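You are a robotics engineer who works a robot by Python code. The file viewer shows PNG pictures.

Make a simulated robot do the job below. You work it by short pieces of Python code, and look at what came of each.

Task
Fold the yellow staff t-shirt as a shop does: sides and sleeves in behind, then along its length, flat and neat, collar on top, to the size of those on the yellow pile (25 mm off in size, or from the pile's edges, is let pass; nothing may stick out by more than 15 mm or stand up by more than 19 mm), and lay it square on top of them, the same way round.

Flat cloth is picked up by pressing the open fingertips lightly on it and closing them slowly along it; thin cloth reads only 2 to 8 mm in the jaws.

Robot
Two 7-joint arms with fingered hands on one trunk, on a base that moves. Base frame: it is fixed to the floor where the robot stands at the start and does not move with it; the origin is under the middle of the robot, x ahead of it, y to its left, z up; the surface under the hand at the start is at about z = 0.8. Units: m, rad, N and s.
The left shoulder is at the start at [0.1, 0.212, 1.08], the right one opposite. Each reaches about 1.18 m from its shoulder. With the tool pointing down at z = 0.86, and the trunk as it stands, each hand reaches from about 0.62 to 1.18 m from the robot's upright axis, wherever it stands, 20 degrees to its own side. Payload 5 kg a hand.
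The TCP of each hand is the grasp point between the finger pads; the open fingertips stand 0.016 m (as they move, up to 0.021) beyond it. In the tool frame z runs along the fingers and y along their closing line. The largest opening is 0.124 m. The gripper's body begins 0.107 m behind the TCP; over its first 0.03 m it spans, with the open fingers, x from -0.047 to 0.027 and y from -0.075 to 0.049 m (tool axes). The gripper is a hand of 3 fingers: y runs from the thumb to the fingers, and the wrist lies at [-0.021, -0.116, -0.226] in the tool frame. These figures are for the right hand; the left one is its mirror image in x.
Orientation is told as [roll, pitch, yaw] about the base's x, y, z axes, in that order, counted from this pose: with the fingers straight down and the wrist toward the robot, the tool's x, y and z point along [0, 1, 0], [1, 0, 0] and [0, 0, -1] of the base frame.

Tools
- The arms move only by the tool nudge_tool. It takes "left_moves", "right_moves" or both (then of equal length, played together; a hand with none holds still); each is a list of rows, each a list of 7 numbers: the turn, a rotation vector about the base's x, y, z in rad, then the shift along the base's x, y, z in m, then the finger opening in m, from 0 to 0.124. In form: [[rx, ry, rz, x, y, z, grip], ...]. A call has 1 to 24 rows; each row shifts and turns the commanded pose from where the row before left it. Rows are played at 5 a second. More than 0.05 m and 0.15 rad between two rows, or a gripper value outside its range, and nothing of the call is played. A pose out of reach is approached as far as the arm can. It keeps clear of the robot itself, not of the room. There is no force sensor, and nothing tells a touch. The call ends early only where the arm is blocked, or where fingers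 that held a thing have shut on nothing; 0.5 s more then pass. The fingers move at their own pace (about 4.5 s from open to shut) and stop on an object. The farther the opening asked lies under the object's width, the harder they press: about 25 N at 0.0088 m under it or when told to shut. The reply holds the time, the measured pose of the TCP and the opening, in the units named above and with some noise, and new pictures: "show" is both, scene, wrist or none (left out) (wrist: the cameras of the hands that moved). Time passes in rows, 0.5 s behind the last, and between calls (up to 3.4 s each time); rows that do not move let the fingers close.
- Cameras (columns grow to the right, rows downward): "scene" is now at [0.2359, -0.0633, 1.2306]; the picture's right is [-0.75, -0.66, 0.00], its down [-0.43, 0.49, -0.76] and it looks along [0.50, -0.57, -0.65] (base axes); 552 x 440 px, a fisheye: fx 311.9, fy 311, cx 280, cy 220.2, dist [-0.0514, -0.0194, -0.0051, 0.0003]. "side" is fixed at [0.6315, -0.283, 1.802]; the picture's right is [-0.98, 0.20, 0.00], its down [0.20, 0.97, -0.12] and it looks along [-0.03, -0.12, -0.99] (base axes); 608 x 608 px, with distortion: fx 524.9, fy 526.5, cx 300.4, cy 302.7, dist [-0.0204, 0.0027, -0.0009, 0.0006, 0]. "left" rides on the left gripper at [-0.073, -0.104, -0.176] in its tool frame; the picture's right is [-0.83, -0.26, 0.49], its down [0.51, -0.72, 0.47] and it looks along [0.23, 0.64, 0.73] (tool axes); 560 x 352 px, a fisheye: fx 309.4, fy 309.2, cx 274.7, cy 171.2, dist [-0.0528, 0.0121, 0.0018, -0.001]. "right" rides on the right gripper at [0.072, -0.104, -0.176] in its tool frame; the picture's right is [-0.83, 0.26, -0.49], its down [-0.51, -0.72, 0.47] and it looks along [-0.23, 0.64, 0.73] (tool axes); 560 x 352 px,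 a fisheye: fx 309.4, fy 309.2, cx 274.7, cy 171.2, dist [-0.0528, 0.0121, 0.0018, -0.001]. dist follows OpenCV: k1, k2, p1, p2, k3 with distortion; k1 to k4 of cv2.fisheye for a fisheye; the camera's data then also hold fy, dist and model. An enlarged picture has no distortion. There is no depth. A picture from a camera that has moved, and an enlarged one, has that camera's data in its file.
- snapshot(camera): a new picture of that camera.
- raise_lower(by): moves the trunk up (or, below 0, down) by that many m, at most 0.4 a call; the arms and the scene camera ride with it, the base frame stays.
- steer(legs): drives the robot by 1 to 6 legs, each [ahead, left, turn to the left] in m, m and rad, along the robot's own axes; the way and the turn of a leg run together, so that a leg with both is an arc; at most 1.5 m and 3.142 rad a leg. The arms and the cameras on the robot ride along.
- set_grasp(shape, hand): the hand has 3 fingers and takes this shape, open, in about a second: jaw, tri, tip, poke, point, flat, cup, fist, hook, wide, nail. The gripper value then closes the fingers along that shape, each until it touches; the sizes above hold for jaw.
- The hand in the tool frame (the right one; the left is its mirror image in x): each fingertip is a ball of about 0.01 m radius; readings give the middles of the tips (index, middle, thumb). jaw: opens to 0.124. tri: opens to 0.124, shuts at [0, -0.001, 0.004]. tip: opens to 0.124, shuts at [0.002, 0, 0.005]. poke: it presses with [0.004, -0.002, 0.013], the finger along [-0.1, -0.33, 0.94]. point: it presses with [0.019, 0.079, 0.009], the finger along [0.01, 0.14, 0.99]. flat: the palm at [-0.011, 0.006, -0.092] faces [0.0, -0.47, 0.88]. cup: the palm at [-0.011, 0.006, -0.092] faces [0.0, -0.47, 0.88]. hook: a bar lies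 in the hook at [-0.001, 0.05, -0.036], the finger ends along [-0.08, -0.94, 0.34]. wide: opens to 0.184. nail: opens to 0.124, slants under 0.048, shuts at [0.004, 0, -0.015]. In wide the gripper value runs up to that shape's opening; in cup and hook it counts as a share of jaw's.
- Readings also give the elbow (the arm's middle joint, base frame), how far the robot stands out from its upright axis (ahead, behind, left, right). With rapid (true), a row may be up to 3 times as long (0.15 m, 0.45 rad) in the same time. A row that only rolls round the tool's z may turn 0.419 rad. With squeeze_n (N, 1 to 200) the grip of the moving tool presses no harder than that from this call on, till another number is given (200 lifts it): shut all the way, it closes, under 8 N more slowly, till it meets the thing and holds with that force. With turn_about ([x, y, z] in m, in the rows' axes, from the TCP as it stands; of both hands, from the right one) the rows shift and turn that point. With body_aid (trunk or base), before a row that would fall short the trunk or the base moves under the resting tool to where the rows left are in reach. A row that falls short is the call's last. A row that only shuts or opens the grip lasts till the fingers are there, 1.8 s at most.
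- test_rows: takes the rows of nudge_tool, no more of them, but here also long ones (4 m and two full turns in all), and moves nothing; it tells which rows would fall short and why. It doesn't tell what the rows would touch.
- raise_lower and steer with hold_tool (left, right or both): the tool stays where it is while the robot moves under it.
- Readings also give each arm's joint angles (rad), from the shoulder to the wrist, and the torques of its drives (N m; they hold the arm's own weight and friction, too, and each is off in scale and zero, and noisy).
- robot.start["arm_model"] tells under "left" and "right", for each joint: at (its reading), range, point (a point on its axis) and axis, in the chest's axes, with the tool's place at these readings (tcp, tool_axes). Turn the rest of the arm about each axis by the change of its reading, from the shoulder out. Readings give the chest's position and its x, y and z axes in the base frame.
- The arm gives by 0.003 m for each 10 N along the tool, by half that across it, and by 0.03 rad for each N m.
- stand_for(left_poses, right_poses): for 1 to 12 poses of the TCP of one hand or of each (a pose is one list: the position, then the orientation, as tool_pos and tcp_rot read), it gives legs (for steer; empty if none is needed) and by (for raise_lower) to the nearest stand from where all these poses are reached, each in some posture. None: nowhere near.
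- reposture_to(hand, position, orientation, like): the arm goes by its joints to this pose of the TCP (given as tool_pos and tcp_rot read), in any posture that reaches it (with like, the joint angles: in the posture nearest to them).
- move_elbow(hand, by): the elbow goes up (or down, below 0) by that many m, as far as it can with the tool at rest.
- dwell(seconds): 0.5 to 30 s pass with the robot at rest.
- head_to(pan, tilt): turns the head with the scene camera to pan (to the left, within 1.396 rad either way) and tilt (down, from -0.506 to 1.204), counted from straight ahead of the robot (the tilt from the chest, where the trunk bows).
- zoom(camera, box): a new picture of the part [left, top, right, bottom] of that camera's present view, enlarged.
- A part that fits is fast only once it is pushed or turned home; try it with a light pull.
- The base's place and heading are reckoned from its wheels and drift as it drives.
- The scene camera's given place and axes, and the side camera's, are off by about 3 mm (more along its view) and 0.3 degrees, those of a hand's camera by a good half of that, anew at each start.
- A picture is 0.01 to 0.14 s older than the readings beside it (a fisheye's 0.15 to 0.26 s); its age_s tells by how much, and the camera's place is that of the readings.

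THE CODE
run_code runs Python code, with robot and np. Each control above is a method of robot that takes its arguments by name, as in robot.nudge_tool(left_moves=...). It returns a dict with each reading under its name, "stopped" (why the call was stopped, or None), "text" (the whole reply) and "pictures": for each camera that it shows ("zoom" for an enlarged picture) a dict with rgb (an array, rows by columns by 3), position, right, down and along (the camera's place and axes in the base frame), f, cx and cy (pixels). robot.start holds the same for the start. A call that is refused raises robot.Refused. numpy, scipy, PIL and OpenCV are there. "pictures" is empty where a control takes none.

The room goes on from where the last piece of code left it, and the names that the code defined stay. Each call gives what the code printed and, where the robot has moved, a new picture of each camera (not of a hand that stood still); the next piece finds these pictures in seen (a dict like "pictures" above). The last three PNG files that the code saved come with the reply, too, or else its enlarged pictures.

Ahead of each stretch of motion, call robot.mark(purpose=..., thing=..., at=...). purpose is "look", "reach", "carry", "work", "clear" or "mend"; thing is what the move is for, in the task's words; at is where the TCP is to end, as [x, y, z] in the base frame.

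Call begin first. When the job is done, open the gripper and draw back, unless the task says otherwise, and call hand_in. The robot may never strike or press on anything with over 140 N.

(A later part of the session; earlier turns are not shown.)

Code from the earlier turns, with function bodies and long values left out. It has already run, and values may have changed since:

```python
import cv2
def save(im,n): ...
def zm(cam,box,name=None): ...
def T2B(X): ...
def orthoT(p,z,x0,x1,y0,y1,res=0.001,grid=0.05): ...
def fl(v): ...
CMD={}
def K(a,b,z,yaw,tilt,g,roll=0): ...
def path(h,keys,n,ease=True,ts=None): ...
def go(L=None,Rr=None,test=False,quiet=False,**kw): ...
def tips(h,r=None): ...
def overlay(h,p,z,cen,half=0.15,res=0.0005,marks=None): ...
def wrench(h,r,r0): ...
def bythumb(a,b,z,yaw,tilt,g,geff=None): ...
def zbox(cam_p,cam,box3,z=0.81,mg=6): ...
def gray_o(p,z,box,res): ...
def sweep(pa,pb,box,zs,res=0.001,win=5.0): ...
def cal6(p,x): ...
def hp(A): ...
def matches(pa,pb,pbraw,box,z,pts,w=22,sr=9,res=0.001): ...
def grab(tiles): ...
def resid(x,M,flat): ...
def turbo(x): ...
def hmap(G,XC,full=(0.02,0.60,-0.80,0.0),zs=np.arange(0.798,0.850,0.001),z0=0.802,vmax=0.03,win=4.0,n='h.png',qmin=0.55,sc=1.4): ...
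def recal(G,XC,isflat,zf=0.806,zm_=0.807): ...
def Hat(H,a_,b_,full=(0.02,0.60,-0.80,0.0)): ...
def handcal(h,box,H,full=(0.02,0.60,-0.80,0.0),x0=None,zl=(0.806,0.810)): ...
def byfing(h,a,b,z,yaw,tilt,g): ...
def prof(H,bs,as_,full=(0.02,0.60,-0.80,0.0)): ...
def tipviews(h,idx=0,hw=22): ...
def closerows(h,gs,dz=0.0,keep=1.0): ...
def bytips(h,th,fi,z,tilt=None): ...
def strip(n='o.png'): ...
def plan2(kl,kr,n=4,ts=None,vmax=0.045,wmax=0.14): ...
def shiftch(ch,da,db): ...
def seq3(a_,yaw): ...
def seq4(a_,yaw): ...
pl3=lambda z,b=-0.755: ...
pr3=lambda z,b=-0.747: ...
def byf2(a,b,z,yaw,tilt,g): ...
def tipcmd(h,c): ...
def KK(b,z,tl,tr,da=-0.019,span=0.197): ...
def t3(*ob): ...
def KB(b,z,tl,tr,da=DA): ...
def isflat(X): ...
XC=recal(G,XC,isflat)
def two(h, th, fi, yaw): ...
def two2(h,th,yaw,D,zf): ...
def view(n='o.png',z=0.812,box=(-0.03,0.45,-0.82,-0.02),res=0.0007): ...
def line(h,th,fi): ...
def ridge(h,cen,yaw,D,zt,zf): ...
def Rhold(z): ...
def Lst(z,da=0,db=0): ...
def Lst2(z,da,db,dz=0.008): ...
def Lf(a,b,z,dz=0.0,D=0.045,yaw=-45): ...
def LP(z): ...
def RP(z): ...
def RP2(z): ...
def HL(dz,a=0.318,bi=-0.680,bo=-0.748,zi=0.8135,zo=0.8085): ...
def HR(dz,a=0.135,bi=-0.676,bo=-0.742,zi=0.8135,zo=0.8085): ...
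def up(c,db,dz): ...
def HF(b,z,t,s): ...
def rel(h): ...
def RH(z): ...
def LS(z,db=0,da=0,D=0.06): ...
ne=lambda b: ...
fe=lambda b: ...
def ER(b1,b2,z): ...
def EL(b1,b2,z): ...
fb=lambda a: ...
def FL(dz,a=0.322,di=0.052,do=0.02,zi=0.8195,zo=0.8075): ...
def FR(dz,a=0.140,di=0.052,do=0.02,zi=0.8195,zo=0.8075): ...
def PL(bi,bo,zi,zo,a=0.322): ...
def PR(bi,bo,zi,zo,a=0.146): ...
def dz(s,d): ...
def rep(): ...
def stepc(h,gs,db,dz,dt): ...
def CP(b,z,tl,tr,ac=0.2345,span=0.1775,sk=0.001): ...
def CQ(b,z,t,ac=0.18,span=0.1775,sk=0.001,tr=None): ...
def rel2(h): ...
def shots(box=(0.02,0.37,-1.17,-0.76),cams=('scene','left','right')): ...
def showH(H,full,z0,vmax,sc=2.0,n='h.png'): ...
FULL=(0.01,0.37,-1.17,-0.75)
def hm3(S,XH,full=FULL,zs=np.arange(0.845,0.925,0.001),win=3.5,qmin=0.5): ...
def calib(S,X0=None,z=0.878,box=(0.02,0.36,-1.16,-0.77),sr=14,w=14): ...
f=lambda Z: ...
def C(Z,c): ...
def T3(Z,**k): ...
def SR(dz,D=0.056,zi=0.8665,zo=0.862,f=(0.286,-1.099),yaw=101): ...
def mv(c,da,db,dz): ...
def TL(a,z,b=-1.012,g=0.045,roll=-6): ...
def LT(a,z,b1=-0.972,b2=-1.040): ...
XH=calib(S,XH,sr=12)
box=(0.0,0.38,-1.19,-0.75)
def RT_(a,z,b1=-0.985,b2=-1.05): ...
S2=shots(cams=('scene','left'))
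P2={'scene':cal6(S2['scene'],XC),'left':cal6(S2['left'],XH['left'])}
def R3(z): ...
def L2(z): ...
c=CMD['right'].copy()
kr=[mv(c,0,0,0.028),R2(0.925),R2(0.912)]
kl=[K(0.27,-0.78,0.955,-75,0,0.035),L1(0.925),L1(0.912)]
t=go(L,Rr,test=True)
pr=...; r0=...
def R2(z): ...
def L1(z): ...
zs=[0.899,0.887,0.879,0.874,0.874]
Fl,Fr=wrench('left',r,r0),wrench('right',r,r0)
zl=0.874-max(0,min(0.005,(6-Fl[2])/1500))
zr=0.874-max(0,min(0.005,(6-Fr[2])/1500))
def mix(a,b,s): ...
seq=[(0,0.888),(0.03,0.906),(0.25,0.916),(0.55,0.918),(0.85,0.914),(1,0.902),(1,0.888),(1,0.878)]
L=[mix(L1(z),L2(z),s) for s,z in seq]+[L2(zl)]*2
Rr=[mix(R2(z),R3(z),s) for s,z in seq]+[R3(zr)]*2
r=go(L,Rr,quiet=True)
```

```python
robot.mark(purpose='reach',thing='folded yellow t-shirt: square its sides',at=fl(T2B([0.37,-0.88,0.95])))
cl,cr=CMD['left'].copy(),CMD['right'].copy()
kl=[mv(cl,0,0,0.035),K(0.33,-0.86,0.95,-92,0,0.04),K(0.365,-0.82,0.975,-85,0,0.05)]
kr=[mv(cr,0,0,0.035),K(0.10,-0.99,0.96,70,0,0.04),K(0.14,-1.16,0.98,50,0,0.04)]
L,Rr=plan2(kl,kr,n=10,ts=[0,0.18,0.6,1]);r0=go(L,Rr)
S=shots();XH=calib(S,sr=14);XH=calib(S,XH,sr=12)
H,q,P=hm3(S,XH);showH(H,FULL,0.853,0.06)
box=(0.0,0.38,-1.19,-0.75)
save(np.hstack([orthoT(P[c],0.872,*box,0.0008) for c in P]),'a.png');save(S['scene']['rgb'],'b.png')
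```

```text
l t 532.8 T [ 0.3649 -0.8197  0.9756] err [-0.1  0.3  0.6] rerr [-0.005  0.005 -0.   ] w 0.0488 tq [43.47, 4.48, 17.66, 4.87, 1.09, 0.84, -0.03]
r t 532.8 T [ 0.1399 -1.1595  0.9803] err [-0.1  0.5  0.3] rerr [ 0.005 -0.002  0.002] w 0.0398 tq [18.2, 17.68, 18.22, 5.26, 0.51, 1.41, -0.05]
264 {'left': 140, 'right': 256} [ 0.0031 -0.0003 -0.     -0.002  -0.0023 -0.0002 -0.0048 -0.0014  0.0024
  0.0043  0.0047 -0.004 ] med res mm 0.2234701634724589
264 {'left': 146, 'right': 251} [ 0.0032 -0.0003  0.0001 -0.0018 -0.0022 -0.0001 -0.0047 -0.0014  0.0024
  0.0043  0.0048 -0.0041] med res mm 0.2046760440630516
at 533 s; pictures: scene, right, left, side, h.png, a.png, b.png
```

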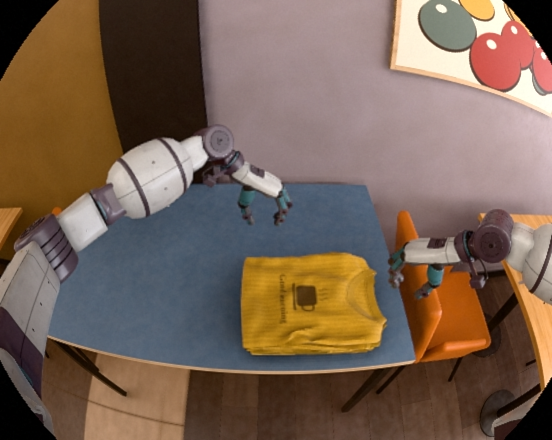

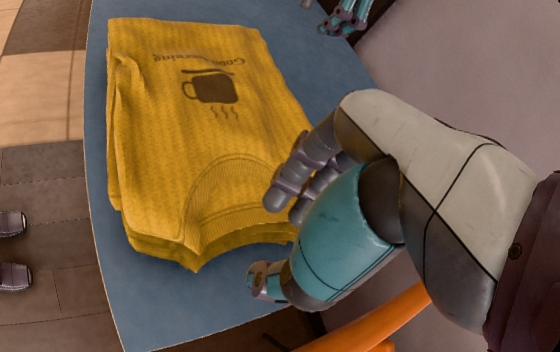

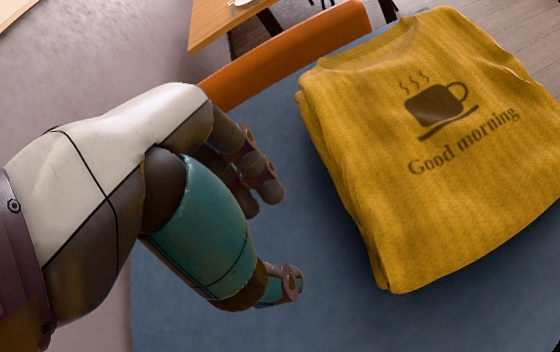

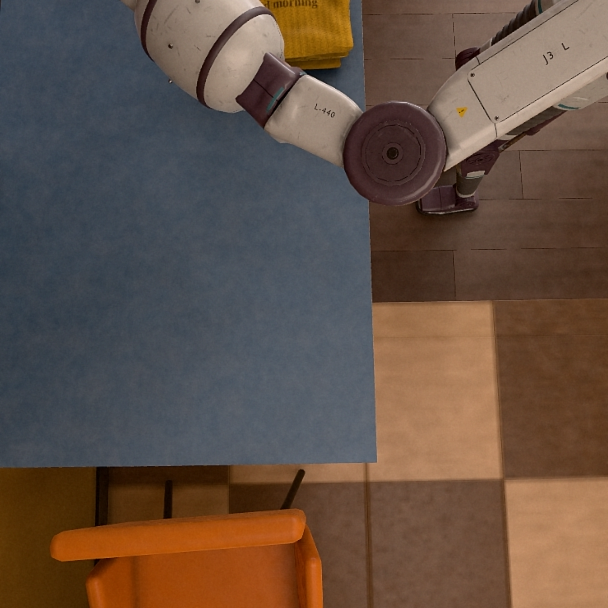

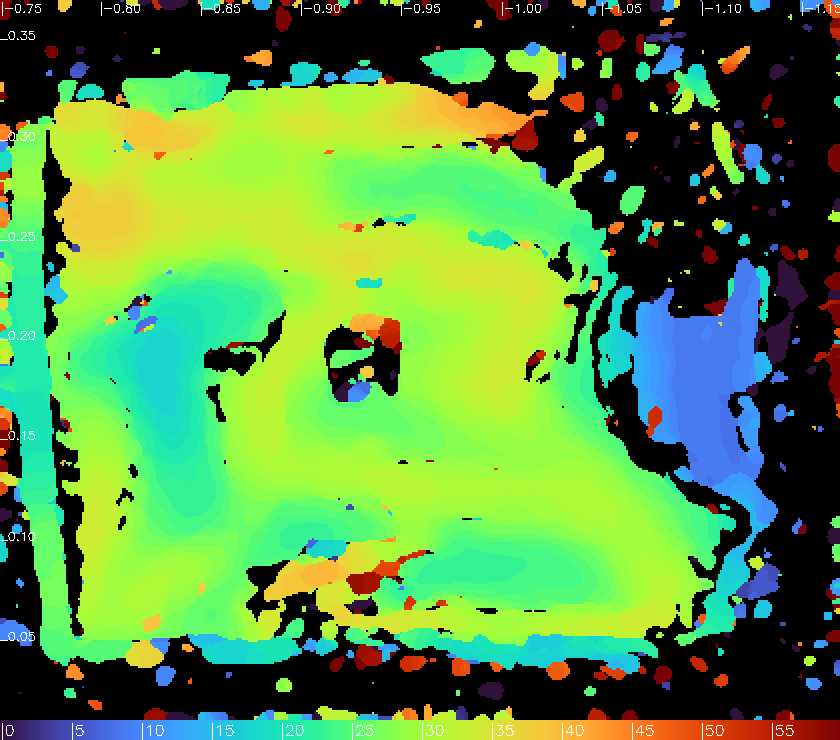

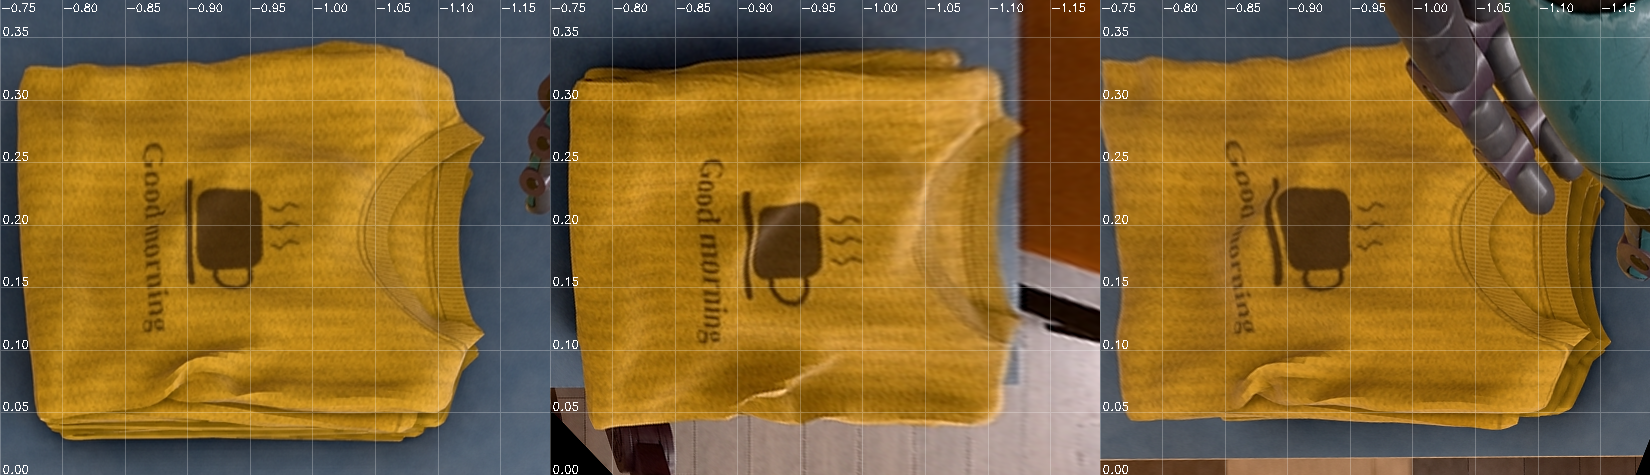

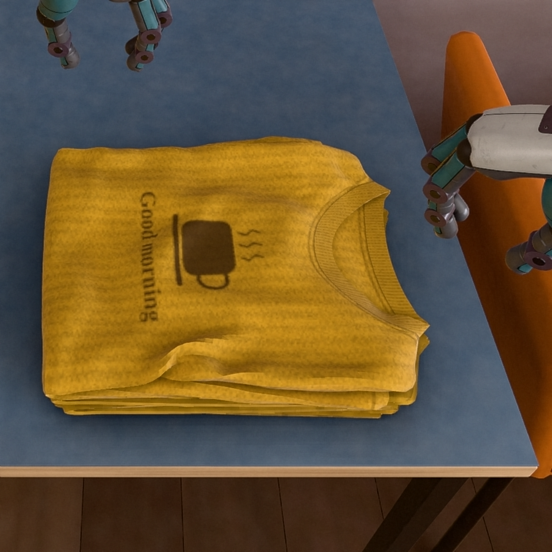

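```python
a=zm('right',[85,30,225,170]);b=zm('scene',[262,305,342,365]);c=zm('left',[280,70,430,220])
save(np.hstack([a['rgb'],cv2.resize(b['rgb'],(560,560)),c['rgb']]),'a.png')
H2,q2,_=hm3(S,{'right':XH['right']},full=(0.02,0.14,-1.02,-0.82),win=2.2,qmin=0.55);showH(H2,(0.02,0.14,-1.02,-0.82),0.853,0.06,sc=4)
```

```text
at 533 s; pictures: a.png, h.png
```

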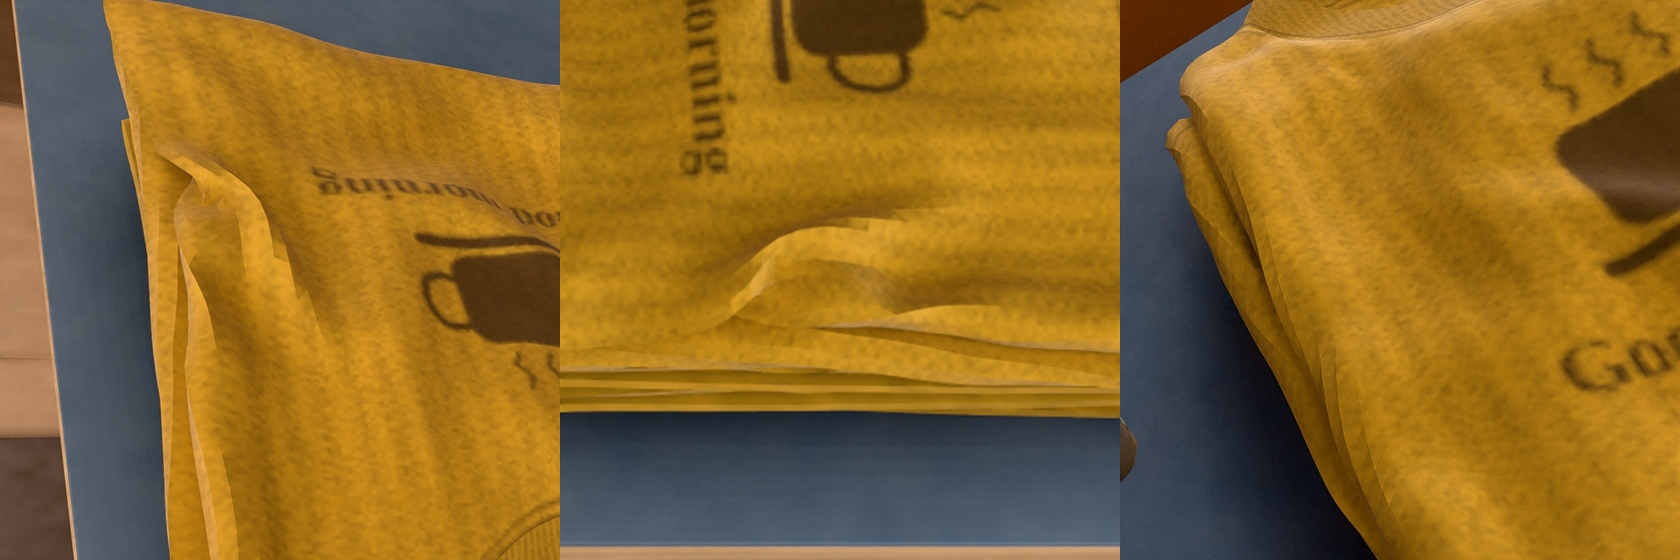

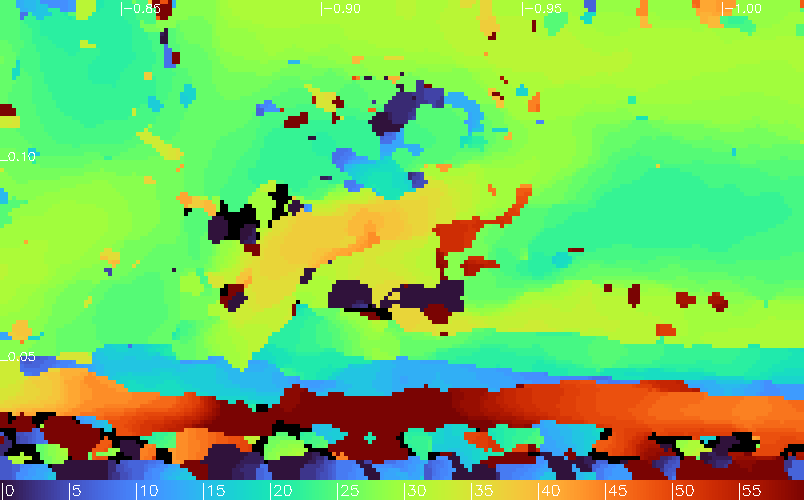

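```python
robot.mark(purpose='mend',thing='folded yellow t-shirt: tuck the hem in at its far side',at=fl(T2B([0.275,-1.045,0.905])))
def PK(a,b,z=0.8715): return byf2(a,b,z,0,-36,0.105)
def FN(z,D=0.058): return line('right',(0.127-D,-0.916,z+0.001),(0.127,-0.916,z))
kl=[K(0.345,-0.94,0.975,-45,-18,0.08),PK(0.372,-1.04,0.905),PK(0.366,-1.047,0.874)]
kr=[K(0.115,-1.03,0.96,25,0,0.04),FN(0.925),FN(0.905)]
L,Rr=plan2(kl,kr,n=12,ts=[0,0.45,0.87,1])
t=go(L,Rr,test=True)
if 'every row' in t['text']:
    r0=go(L,Rr);print(tips('left'),tips('right'))
    pl=robot.snapshot(camera='left')['pictures']['left'];pr=robot.snapshot(camera='right')['pictures']['right']
    save(np.hstack([overlay('left',pl,0.87,(0.32,-1.02),half=0.12),overlay('right',pr,0.885,(0.11,-0.91),half=0.12)]),'b.png')
```

```text
left 22 max step [0.015 0.133]
right 22 max step [0.019 0.069]
every row is in reach
left fingertips at the last pose, as now bent (base frame): [[0.662, -1.186, 0.891], [0.667, -1.162, 0.891], [0.61, -1.165, 0.934]]
right fingertips at the last pose, as now bent (base frame): [[0.479, -0.999, 0.905], [0.475, -1.023, 0.905], [0.418, -0.995, 0.906]]
l t 537.6 T [ 0.318  -1.0471  0.9155] err [-0.4 -0.1  0.7] rerr [-0.002 -0.    -0.002] w 0.1045 tq [47.0, -4.16, 14.94, 4.2, 0.03, 0.36, -0.06]
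r t 537.6 T [ 0.0969 -0.9152  0.9101] err [-0.8  0.8  0.6] rerr [0.004 0.003 0.006] w 0.0394 tq [21.87, 8.74, 14.32, 11.52, -1.06, 0.73, -0.04]
[[ 0.3662 -1.0561  0.8749]
 [ 0.3651 -1.0311  0.8751]
 [ 0.2653 -1.047   0.9503]] [[ 0.1262 -0.907   0.9059]
 [ 0.1262 -0.9311  0.905 ]
 [ 0.0653 -0.9154  0.907 ]]
at 538 s; pictures: scene, right, left, side, b.png
```

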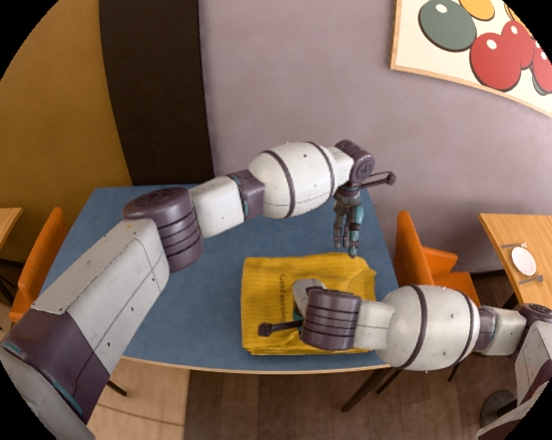

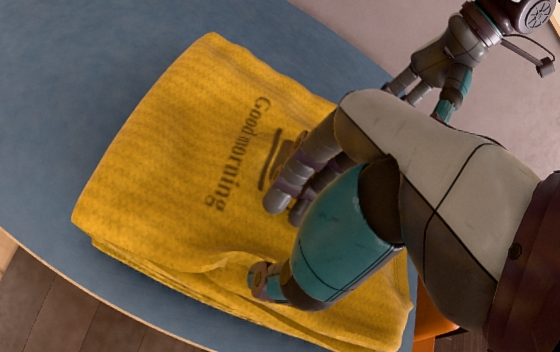

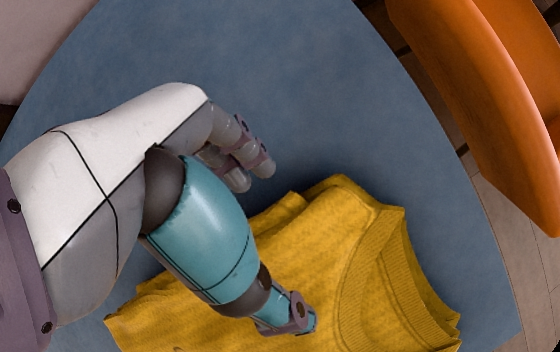

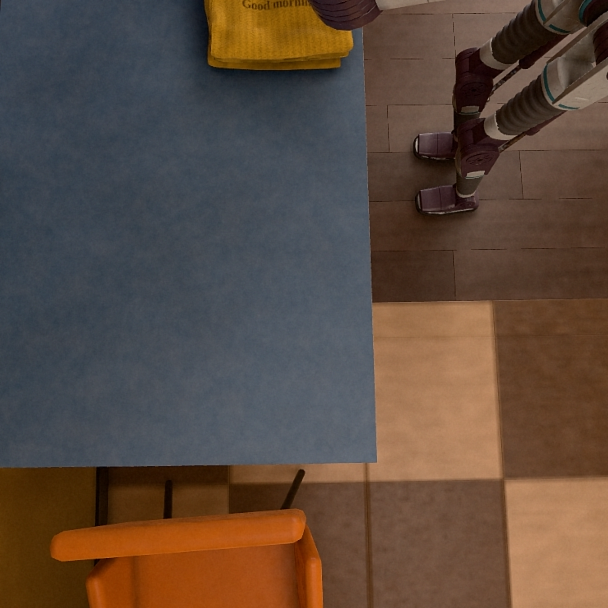

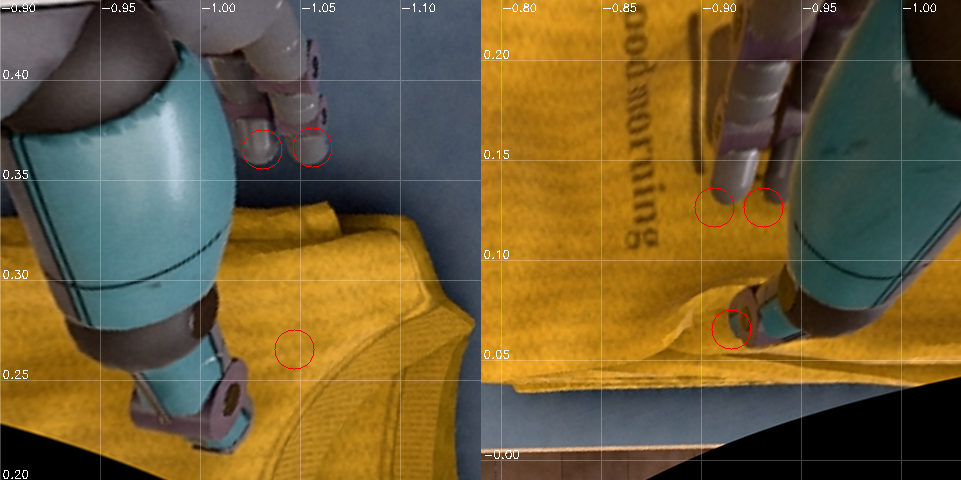

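```python
def FN(z,D=0.058): return line('right',(0.127-D,-0.910,z+0.001),(0.127,-0.910,z))
L=[PK(a_,-1.047) for a_ in(0.361,0.353,0.345,0.337,0.329,0.322,0.317,0.315)]
Rr=[FN(0.893),FN(0.883),FN(0.878),FN(0.877),FN(0.877,0.062),FN(0.877,0.066),FN(0.877,0.069),FN(0.877,0.072)]
r=go(L,Rr);print(tips('left'),tips('right'),np.round(wrench('left',r,r0),1),np.round(wrench('right',r,r0),1))
a=zm('left',[190,120,390,320]);b=zm('right',[150,150,350,350]);save(np.hstack([a['rgb'],b['rgb']]),'a.png')
```

```text
l t 539.7 T [ 0.2675 -1.0469  0.9124] err [0.1 0.1 0.1] rerr [-0.002 -0.001 -0.002] w 0.1045 tq [44.43, -5.01, 16.23, 4.76, 0.23, 0.25, -0.23]
r t 539.7 T [ 0.0902 -0.909   0.8821] err [-0.5  1.   0.6] rerr [ 0.004 -0.002  0.006] w 0.0554 tq [21.72, 8.0, 14.03, 10.89, -0.95, 0.5, -0.1]
[[ 0.3158 -1.0559  0.8719]
 [ 0.3147 -1.0309  0.872 ]
 [ 0.2148 -1.0468  0.9472]] [[ 0.1281 -0.9008  0.8778]
 [ 0.1291 -0.9248  0.8792]
 [ 0.0541 -0.9092  0.8783]] [1.5 0.6 1.1] [-0.1 -0.   0.9]
at 540 s; pictures: scene, right, left, side, a.png
```

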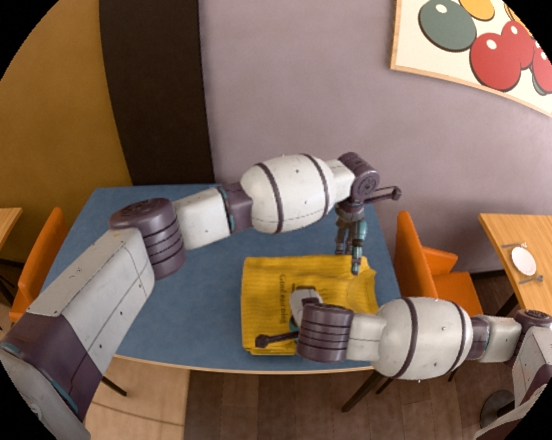

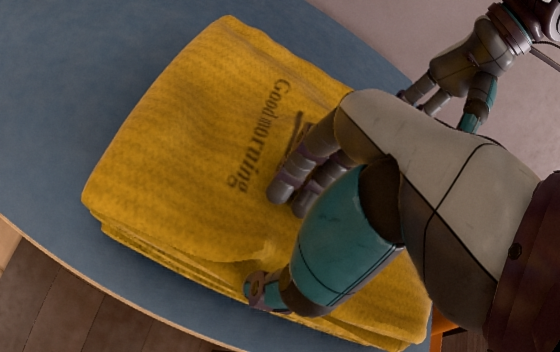

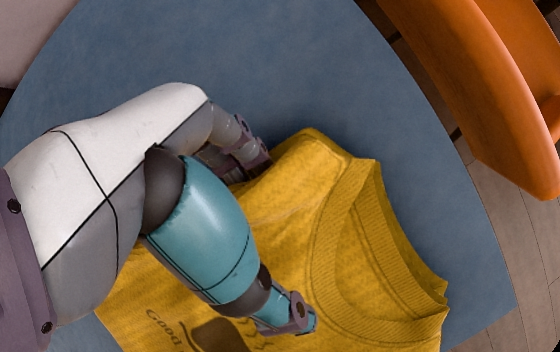

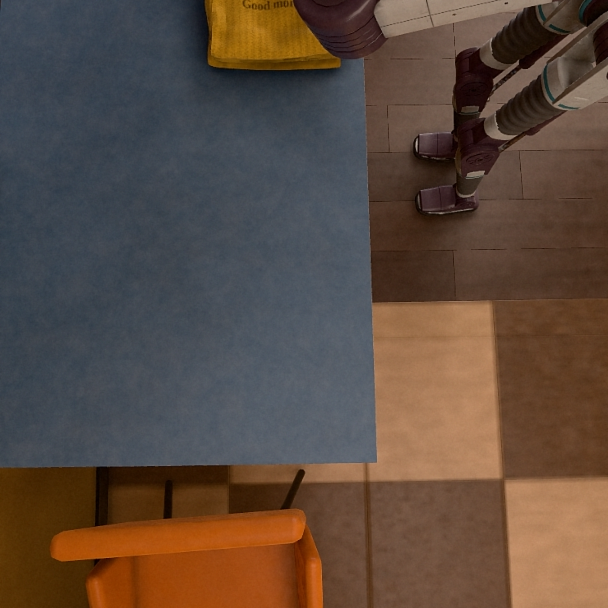

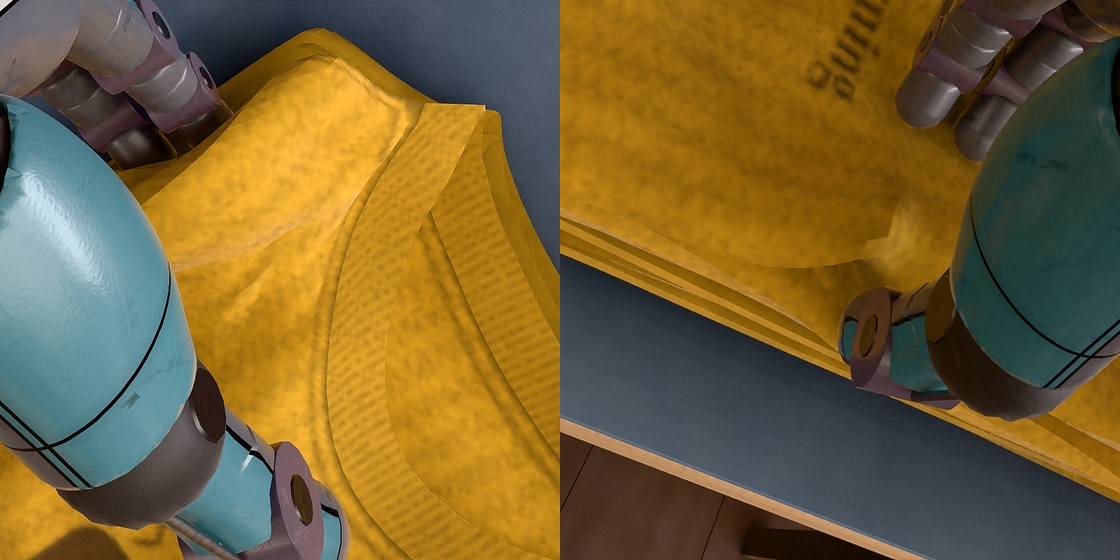

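```python
seq=[(0.322,-1.047),(0.336,-1.046),(0.349,-1.04),(0.354,-1.02),(0.351,-1.002),(0.342,-0.998),(0.332,-0.998),(0.323,-0.998),(0.317,-0.998),(0.322,-0.998),(0.336,-0.997),(0.347,-0.99),(0.351,-0.97),(0.348,-0.953),(0.339,-0.949),(0.330,-0.949),(0.323,-0.949),(0.326,-0.949),(0.338,-0.949),(0.352,-0.947),(0.362,-0.945)]
L=[PK(a_,b_) for a_,b_ in seq]
def NT(a,z,roll=-10): return K(a,-1.03,z,83,0,0.036,roll)
Rr=[FN(0.874,0.072),FN(0.873,0.072),FN(0.878,0.072),FN(0.893,0.072)]
save_cmd=CMD['right'].copy();CMD['right']=Rr[-1].copy()
rest=path('right',[FN(0.92,0.07)+[-0.005,-0.01,0,10,0,0,0],K(0.03,-1.0,0.925,55,0,0.045,-6),NT(0.008,0.895),NT(0.008,0.874)],len(L)-4,ts=[0,0.15,0.6,0.88,1]);CMD['right']=save_cmd
Rr=Rr+list(rest)
t=go(L,Rr,test=True)
if 'every row' in t['text']:
    r=go(L,Rr);print(tips('left'),tips('right'))
    pl=robot.snapshot(camera='left')['pictures']['left'];pr=robot.snapshot(camera='right')['pictures']['right']
    save(np.hstack([overlay('left',pl,0.87,(0.30,-1.02),half=0.12),overlay('right',pr,0.868,(0.07,-1.0),half=0.12)]),'b.png')
    a=zm('left',[250,120,480,350]);b=zm('right',[170,100,400,330]);save(np.hstack([a['rgb'],b['rgb']]),'a.png')
```

```text
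left 21 max step [0.021 0.   ]
right 21 max step [0.017 0.156]
every row is in reach
left fingertips at the last pose, as now bent (base frame): [[0.7, -1.09, 0.872], [0.704, -1.065, 0.872], [0.603, -1.062, 0.947]]
right fingertips at the last pose, as now bent (base frame): [[0.341, -1.064, 0.868], [0.364, -1.07, 0.873], [0.33, -1.124, 0.871]]
Traceback (most recent call last):
  File "code253", line 10, in <module>
    r=go(L,Rr);print(tips('left'),tips('right'))
  File "code17", line 31, in go
    else: assert kw.get('rapid') or (mx[0]<=0.05 and mx[1]<=0.15),(h,mx)
                 ^^^^^^^^^^^^^^^^^^^^^^^^^^^^^^^^^^^^^^^^^^^^^^^^
AssertionError: ('right', (np.float64(0.017487410514832134), np.float64(0.1555920527425401)))
at 540 s; pictures: scene, right, side
```

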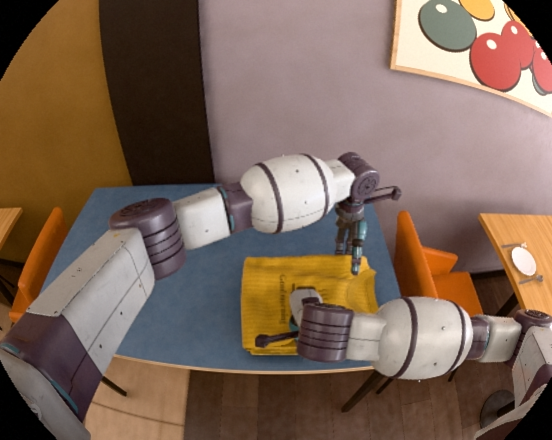

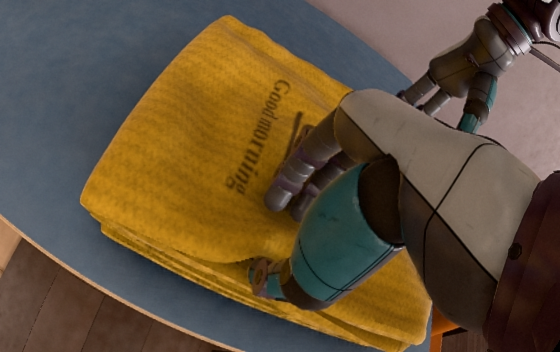

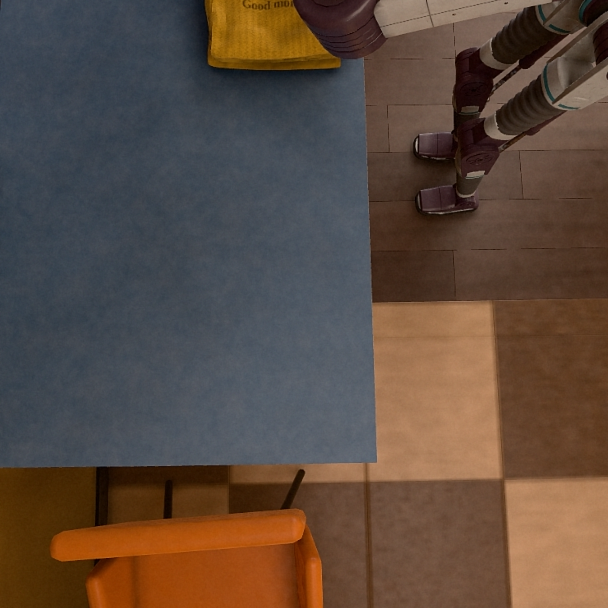

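```python
L=[PK(a_,b_) for a_,b_ in seq+[(0.367,-0.944),(0.37,-0.943)]]
Rr=[FN(0.874,0.074),FN(0.873,0.074),FN(0.878,0.074),FN(0.893,0.072)]
save_cmd=CMD['right'].copy();CMD['right']=Rr[-1].copy()
rest=path('right',[FN(0.92,0.07)+[-0.005,-0.01,0,10,0,0,0],K(0.03,-1.0,0.925,55,0,0.045,-6),NT(0.008,0.895),NT(0.008,0.874)],len(L)-4,ts=[0,0.15,0.6,0.88,1]);CMD['right']=save_cmd
Rr=Rr+list(rest)
r=go(L,Rr);print(tips('left'),tips('right'))
pl=robot.snapshot(camera='left')['pictures']['left'];pr=robot.snapshot(camera='right')['pictures']['right']
save(np.hstack([overlay('left',pl,0.87,(0.30,-1.02),half=0.12),overlay('right',pr,0.868,(0.07,-1.0),half=0.12)]),'b.png')
a=zm('left',[250,120,480,350]);b=zm('right',[170,100,400,330]);save(np.hstack([a['rgb'],b['rgb']]),'a.png')
```

```text
l t 545.5 T [ 0.322  -0.9435  0.9133] err [-0.4 -0.5  1. ] rerr [-0.002 -0.001 -0.002] w 0.1045 tq [46.01, -1.4, 16.22, 4.08, 0.05, 0.35, -0.16]
r t 545.5 T [ 0.008  -1.0289  0.8743] err [-0.   1.1  0.3] rerr [0.    0.001 0.   ] w 0.0359 tq [16.0, 13.87, 14.11, 10.2, 0.39, 1.46, -0.02]
[[ 0.3703 -0.9526  0.8728]
 [ 0.3692 -0.9276  0.8729]
 [ 0.2692 -0.9435  0.9481]] [[ 0.0046 -1.0011  0.8674]
 [ 0.0273 -1.0038  0.8721]
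 [ 0.0053 -1.0581  0.8701]]
at 546 s; pictures: scene, right, left, side, b.png, a.png
```

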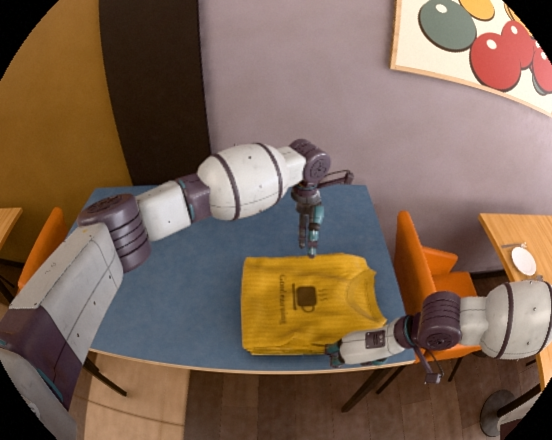

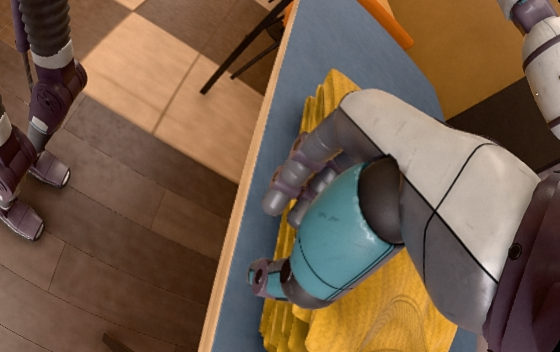

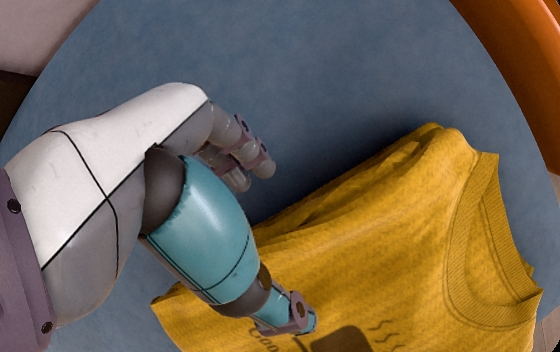

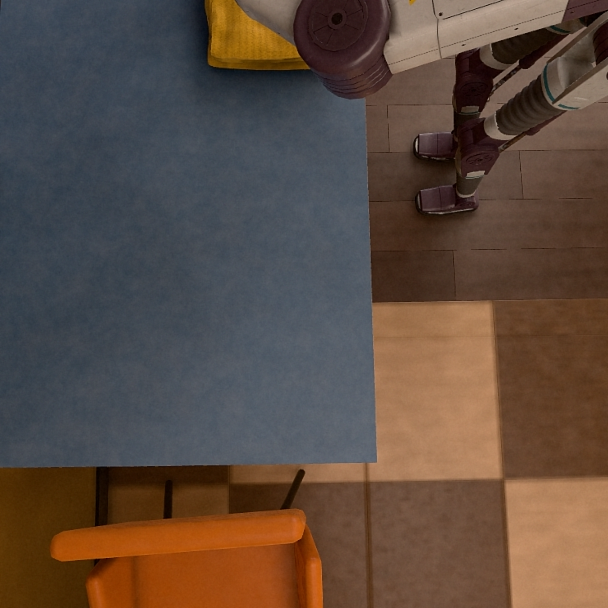

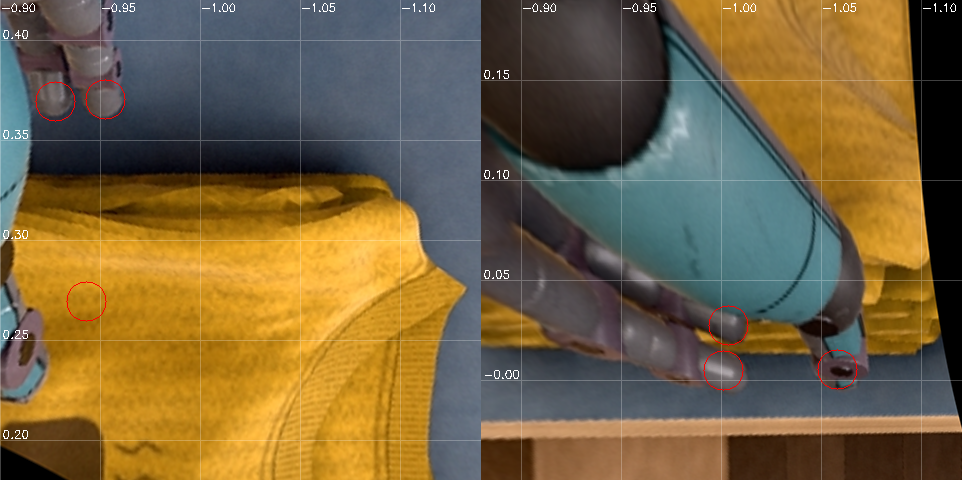

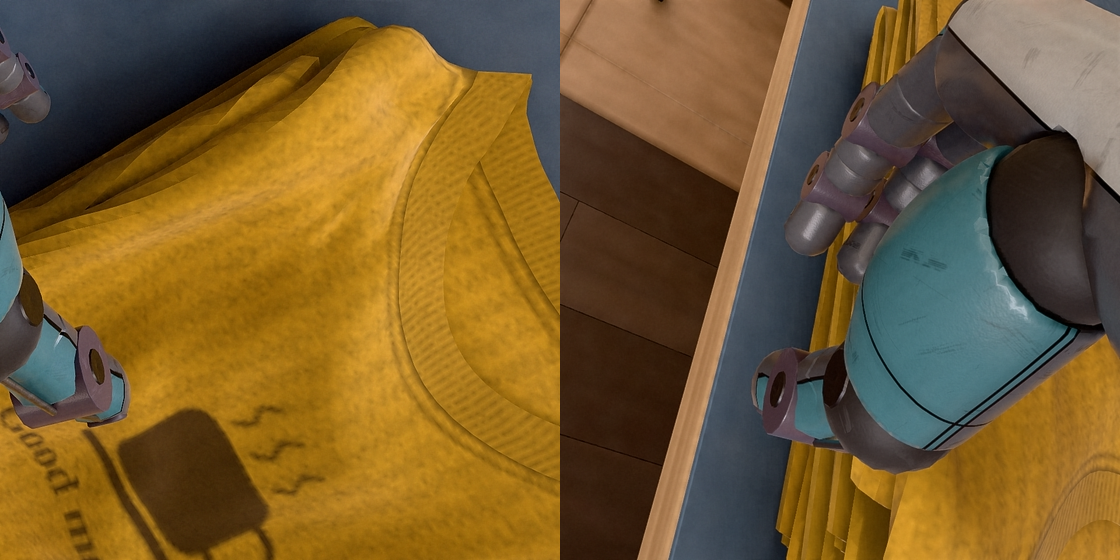

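```python
robot.mark(purpose='mend',thing='folded yellow t-shirt: tuck the hem in at its near side',at=fl(T2B([0.034,-1.03,0.873])))
Rr=[K(a_,-1.03,0.8728,y_,0,0.036,-10) for a_,y_ in[(0.010,89),(0.014,96),(0.019,102),(0.024,105),(0.029,105),(0.033,105),(0.0345,105)]]
r=go(None,Rr);print(tips('right'),np.round(wrench('right',r,r0),1))
b=zm('right',[170,130,390,350]);s=zm('scene',[290,285,400,365]);save(np.hstack([b['rgb'],cv2.resize(s['rgb'],(560,560))]),'a.png')
```

```text
r t 547.4 T [ 0.034  -1.0288  0.8734] err [-0.5  1.2  0.6] rerr [-0.002 -0.002 -0.001] w 0.0359 tq [19.63, 10.37, 15.77, 7.7, 1.0, 1.11, -0.13]
[[ 0.0205 -1.0043  0.8665]
 [ 0.0426 -0.9983  0.8711]
 [ 0.0425 -1.0569  0.8693]] [ 1.1  0.2 -1. ]
at 547 s; pictures: scene, right, side, a.png
```

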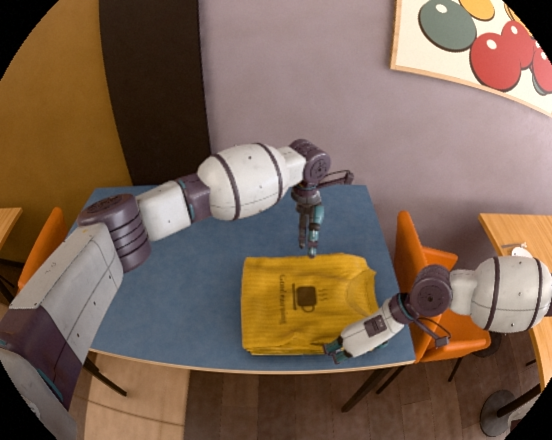

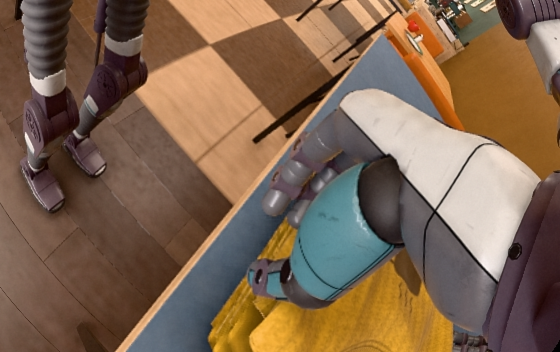

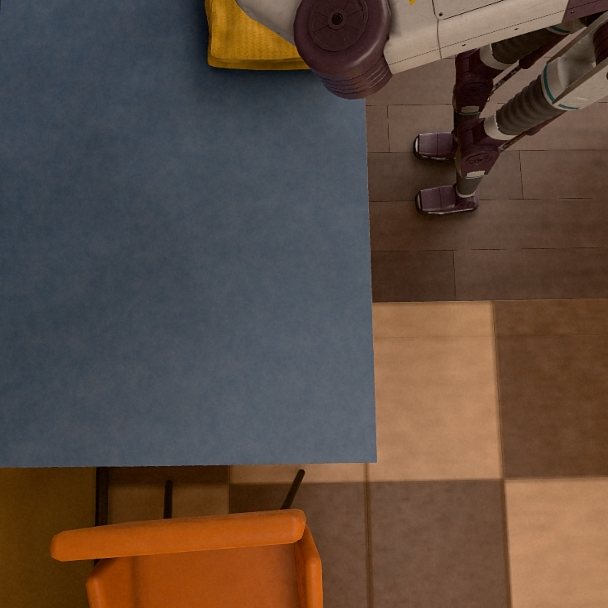

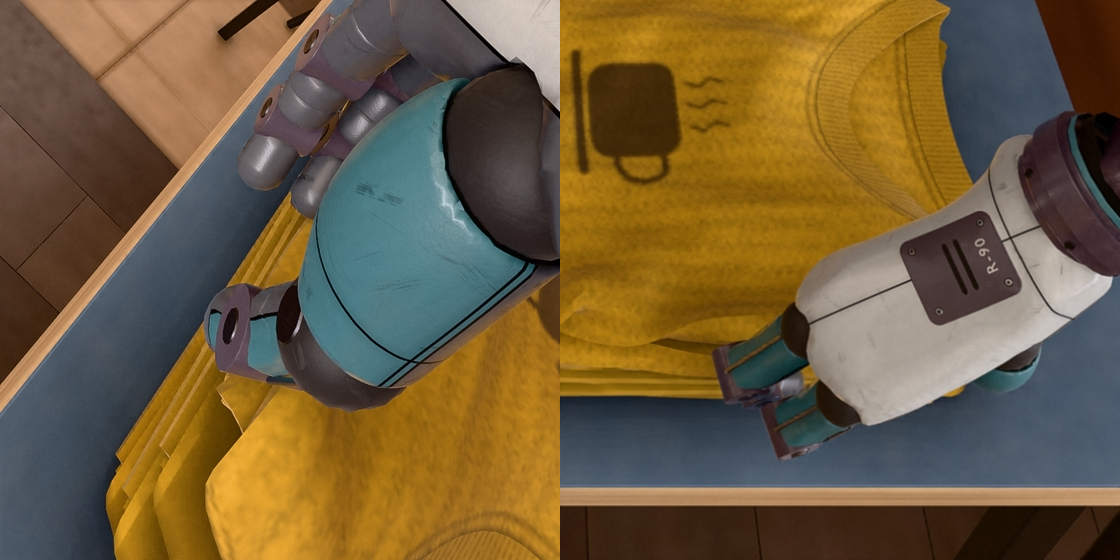

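```python
robot.mark(purpose='clear',thing='folded yellow t-shirt on the pile',at=fl(T2B([0.16,-1.19,0.99])))
cl,cr=CMD['left'].copy(),CMD['right'].copy()
kr=[mv(cr,-0.018,0,0.002),K(0.012,-1.05,0.92,98,0,0.036,-8),K(0.08,-1.14,0.975,70,0,0.036,-3),K(0.15,-1.195,0.99,48,0,0.036)]
kl=[mv(cl,0.004,0.004,0.012),K(0.335,-0.91,0.955,-18,-28,0.09),K(0.335,-0.82,0.985,-48,-11,0.06),K(0.33,-0.76,0.99,-70,0,0.045)]
L,Rr=plan2(kl,kr,n=12,ts=[0,0.12,0.35,0.7,1])
t=go(L,Rr,test=True)
if 'every row' in t['text']:
    r0=go(L,Rr)
    S=shots();XH=calib(S,sr=14);XH=calib(S,XH,sr=12)
    H,q,P=hm3(S,XH);showH(H,FULL,0.853,0.06)
    save(np.hstack([orthoT(P[c],0.872,*box,0.0008) for c in P]),'a.png');save(S['scene']['rgb'],'b.png')
```

```text
left 16 max step [0.022 0.136]
right 16 max step [0.03  0.115]
every row is in reach
left fingertips at the last pose, as now bent (base frame): [[0.706, -0.956, 0.985], [0.731, -0.952, 0.985], [0.696, -0.831, 0.987]]
right fingertips at the last pose, as now bent (base frame): [[0.463, -1.262, 0.985], [0.478, -1.281, 0.985], [0.423, -1.303, 0.986]]
l t 551.1 T [ 0.3299 -0.7597  0.9903] err [-0.1  0.3  0.3] rerr [-0.004  0.001  0.001] w 0.0456 tq [39.98, 6.01, 18.79, 3.27, 0.77, 0.96, -0.04]
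r t 551.1 T [ 0.1499 -1.1939  0.99  ] err [-0.1  1.1 -0. ] rerr [0.003 0.003 0.   ] w 0.0359 tq [18.12, 9.81, 19.02, 4.3, 0.57, 1.42, -0.1]
289 {'left': 169, 'right': 277} [ 0.0031  0.0006 -0.     -0.0025 -0.003  -0.002  -0.0045 -0.0019  0.0031
  0.0035  0.0055  0.001 ] med res mm 0.22420572644167946
273 {'left': 173, 'right': 249} [ 0.0032  0.0007  0.0001 -0.0024 -0.003  -0.0019 -0.0046 -0.0019  0.003
  0.0035  0.0054  0.0009] med res mm 0.21066895161079804
at 551 s; pictures: scene, right, left, side, h.png, a.png, b.png
```

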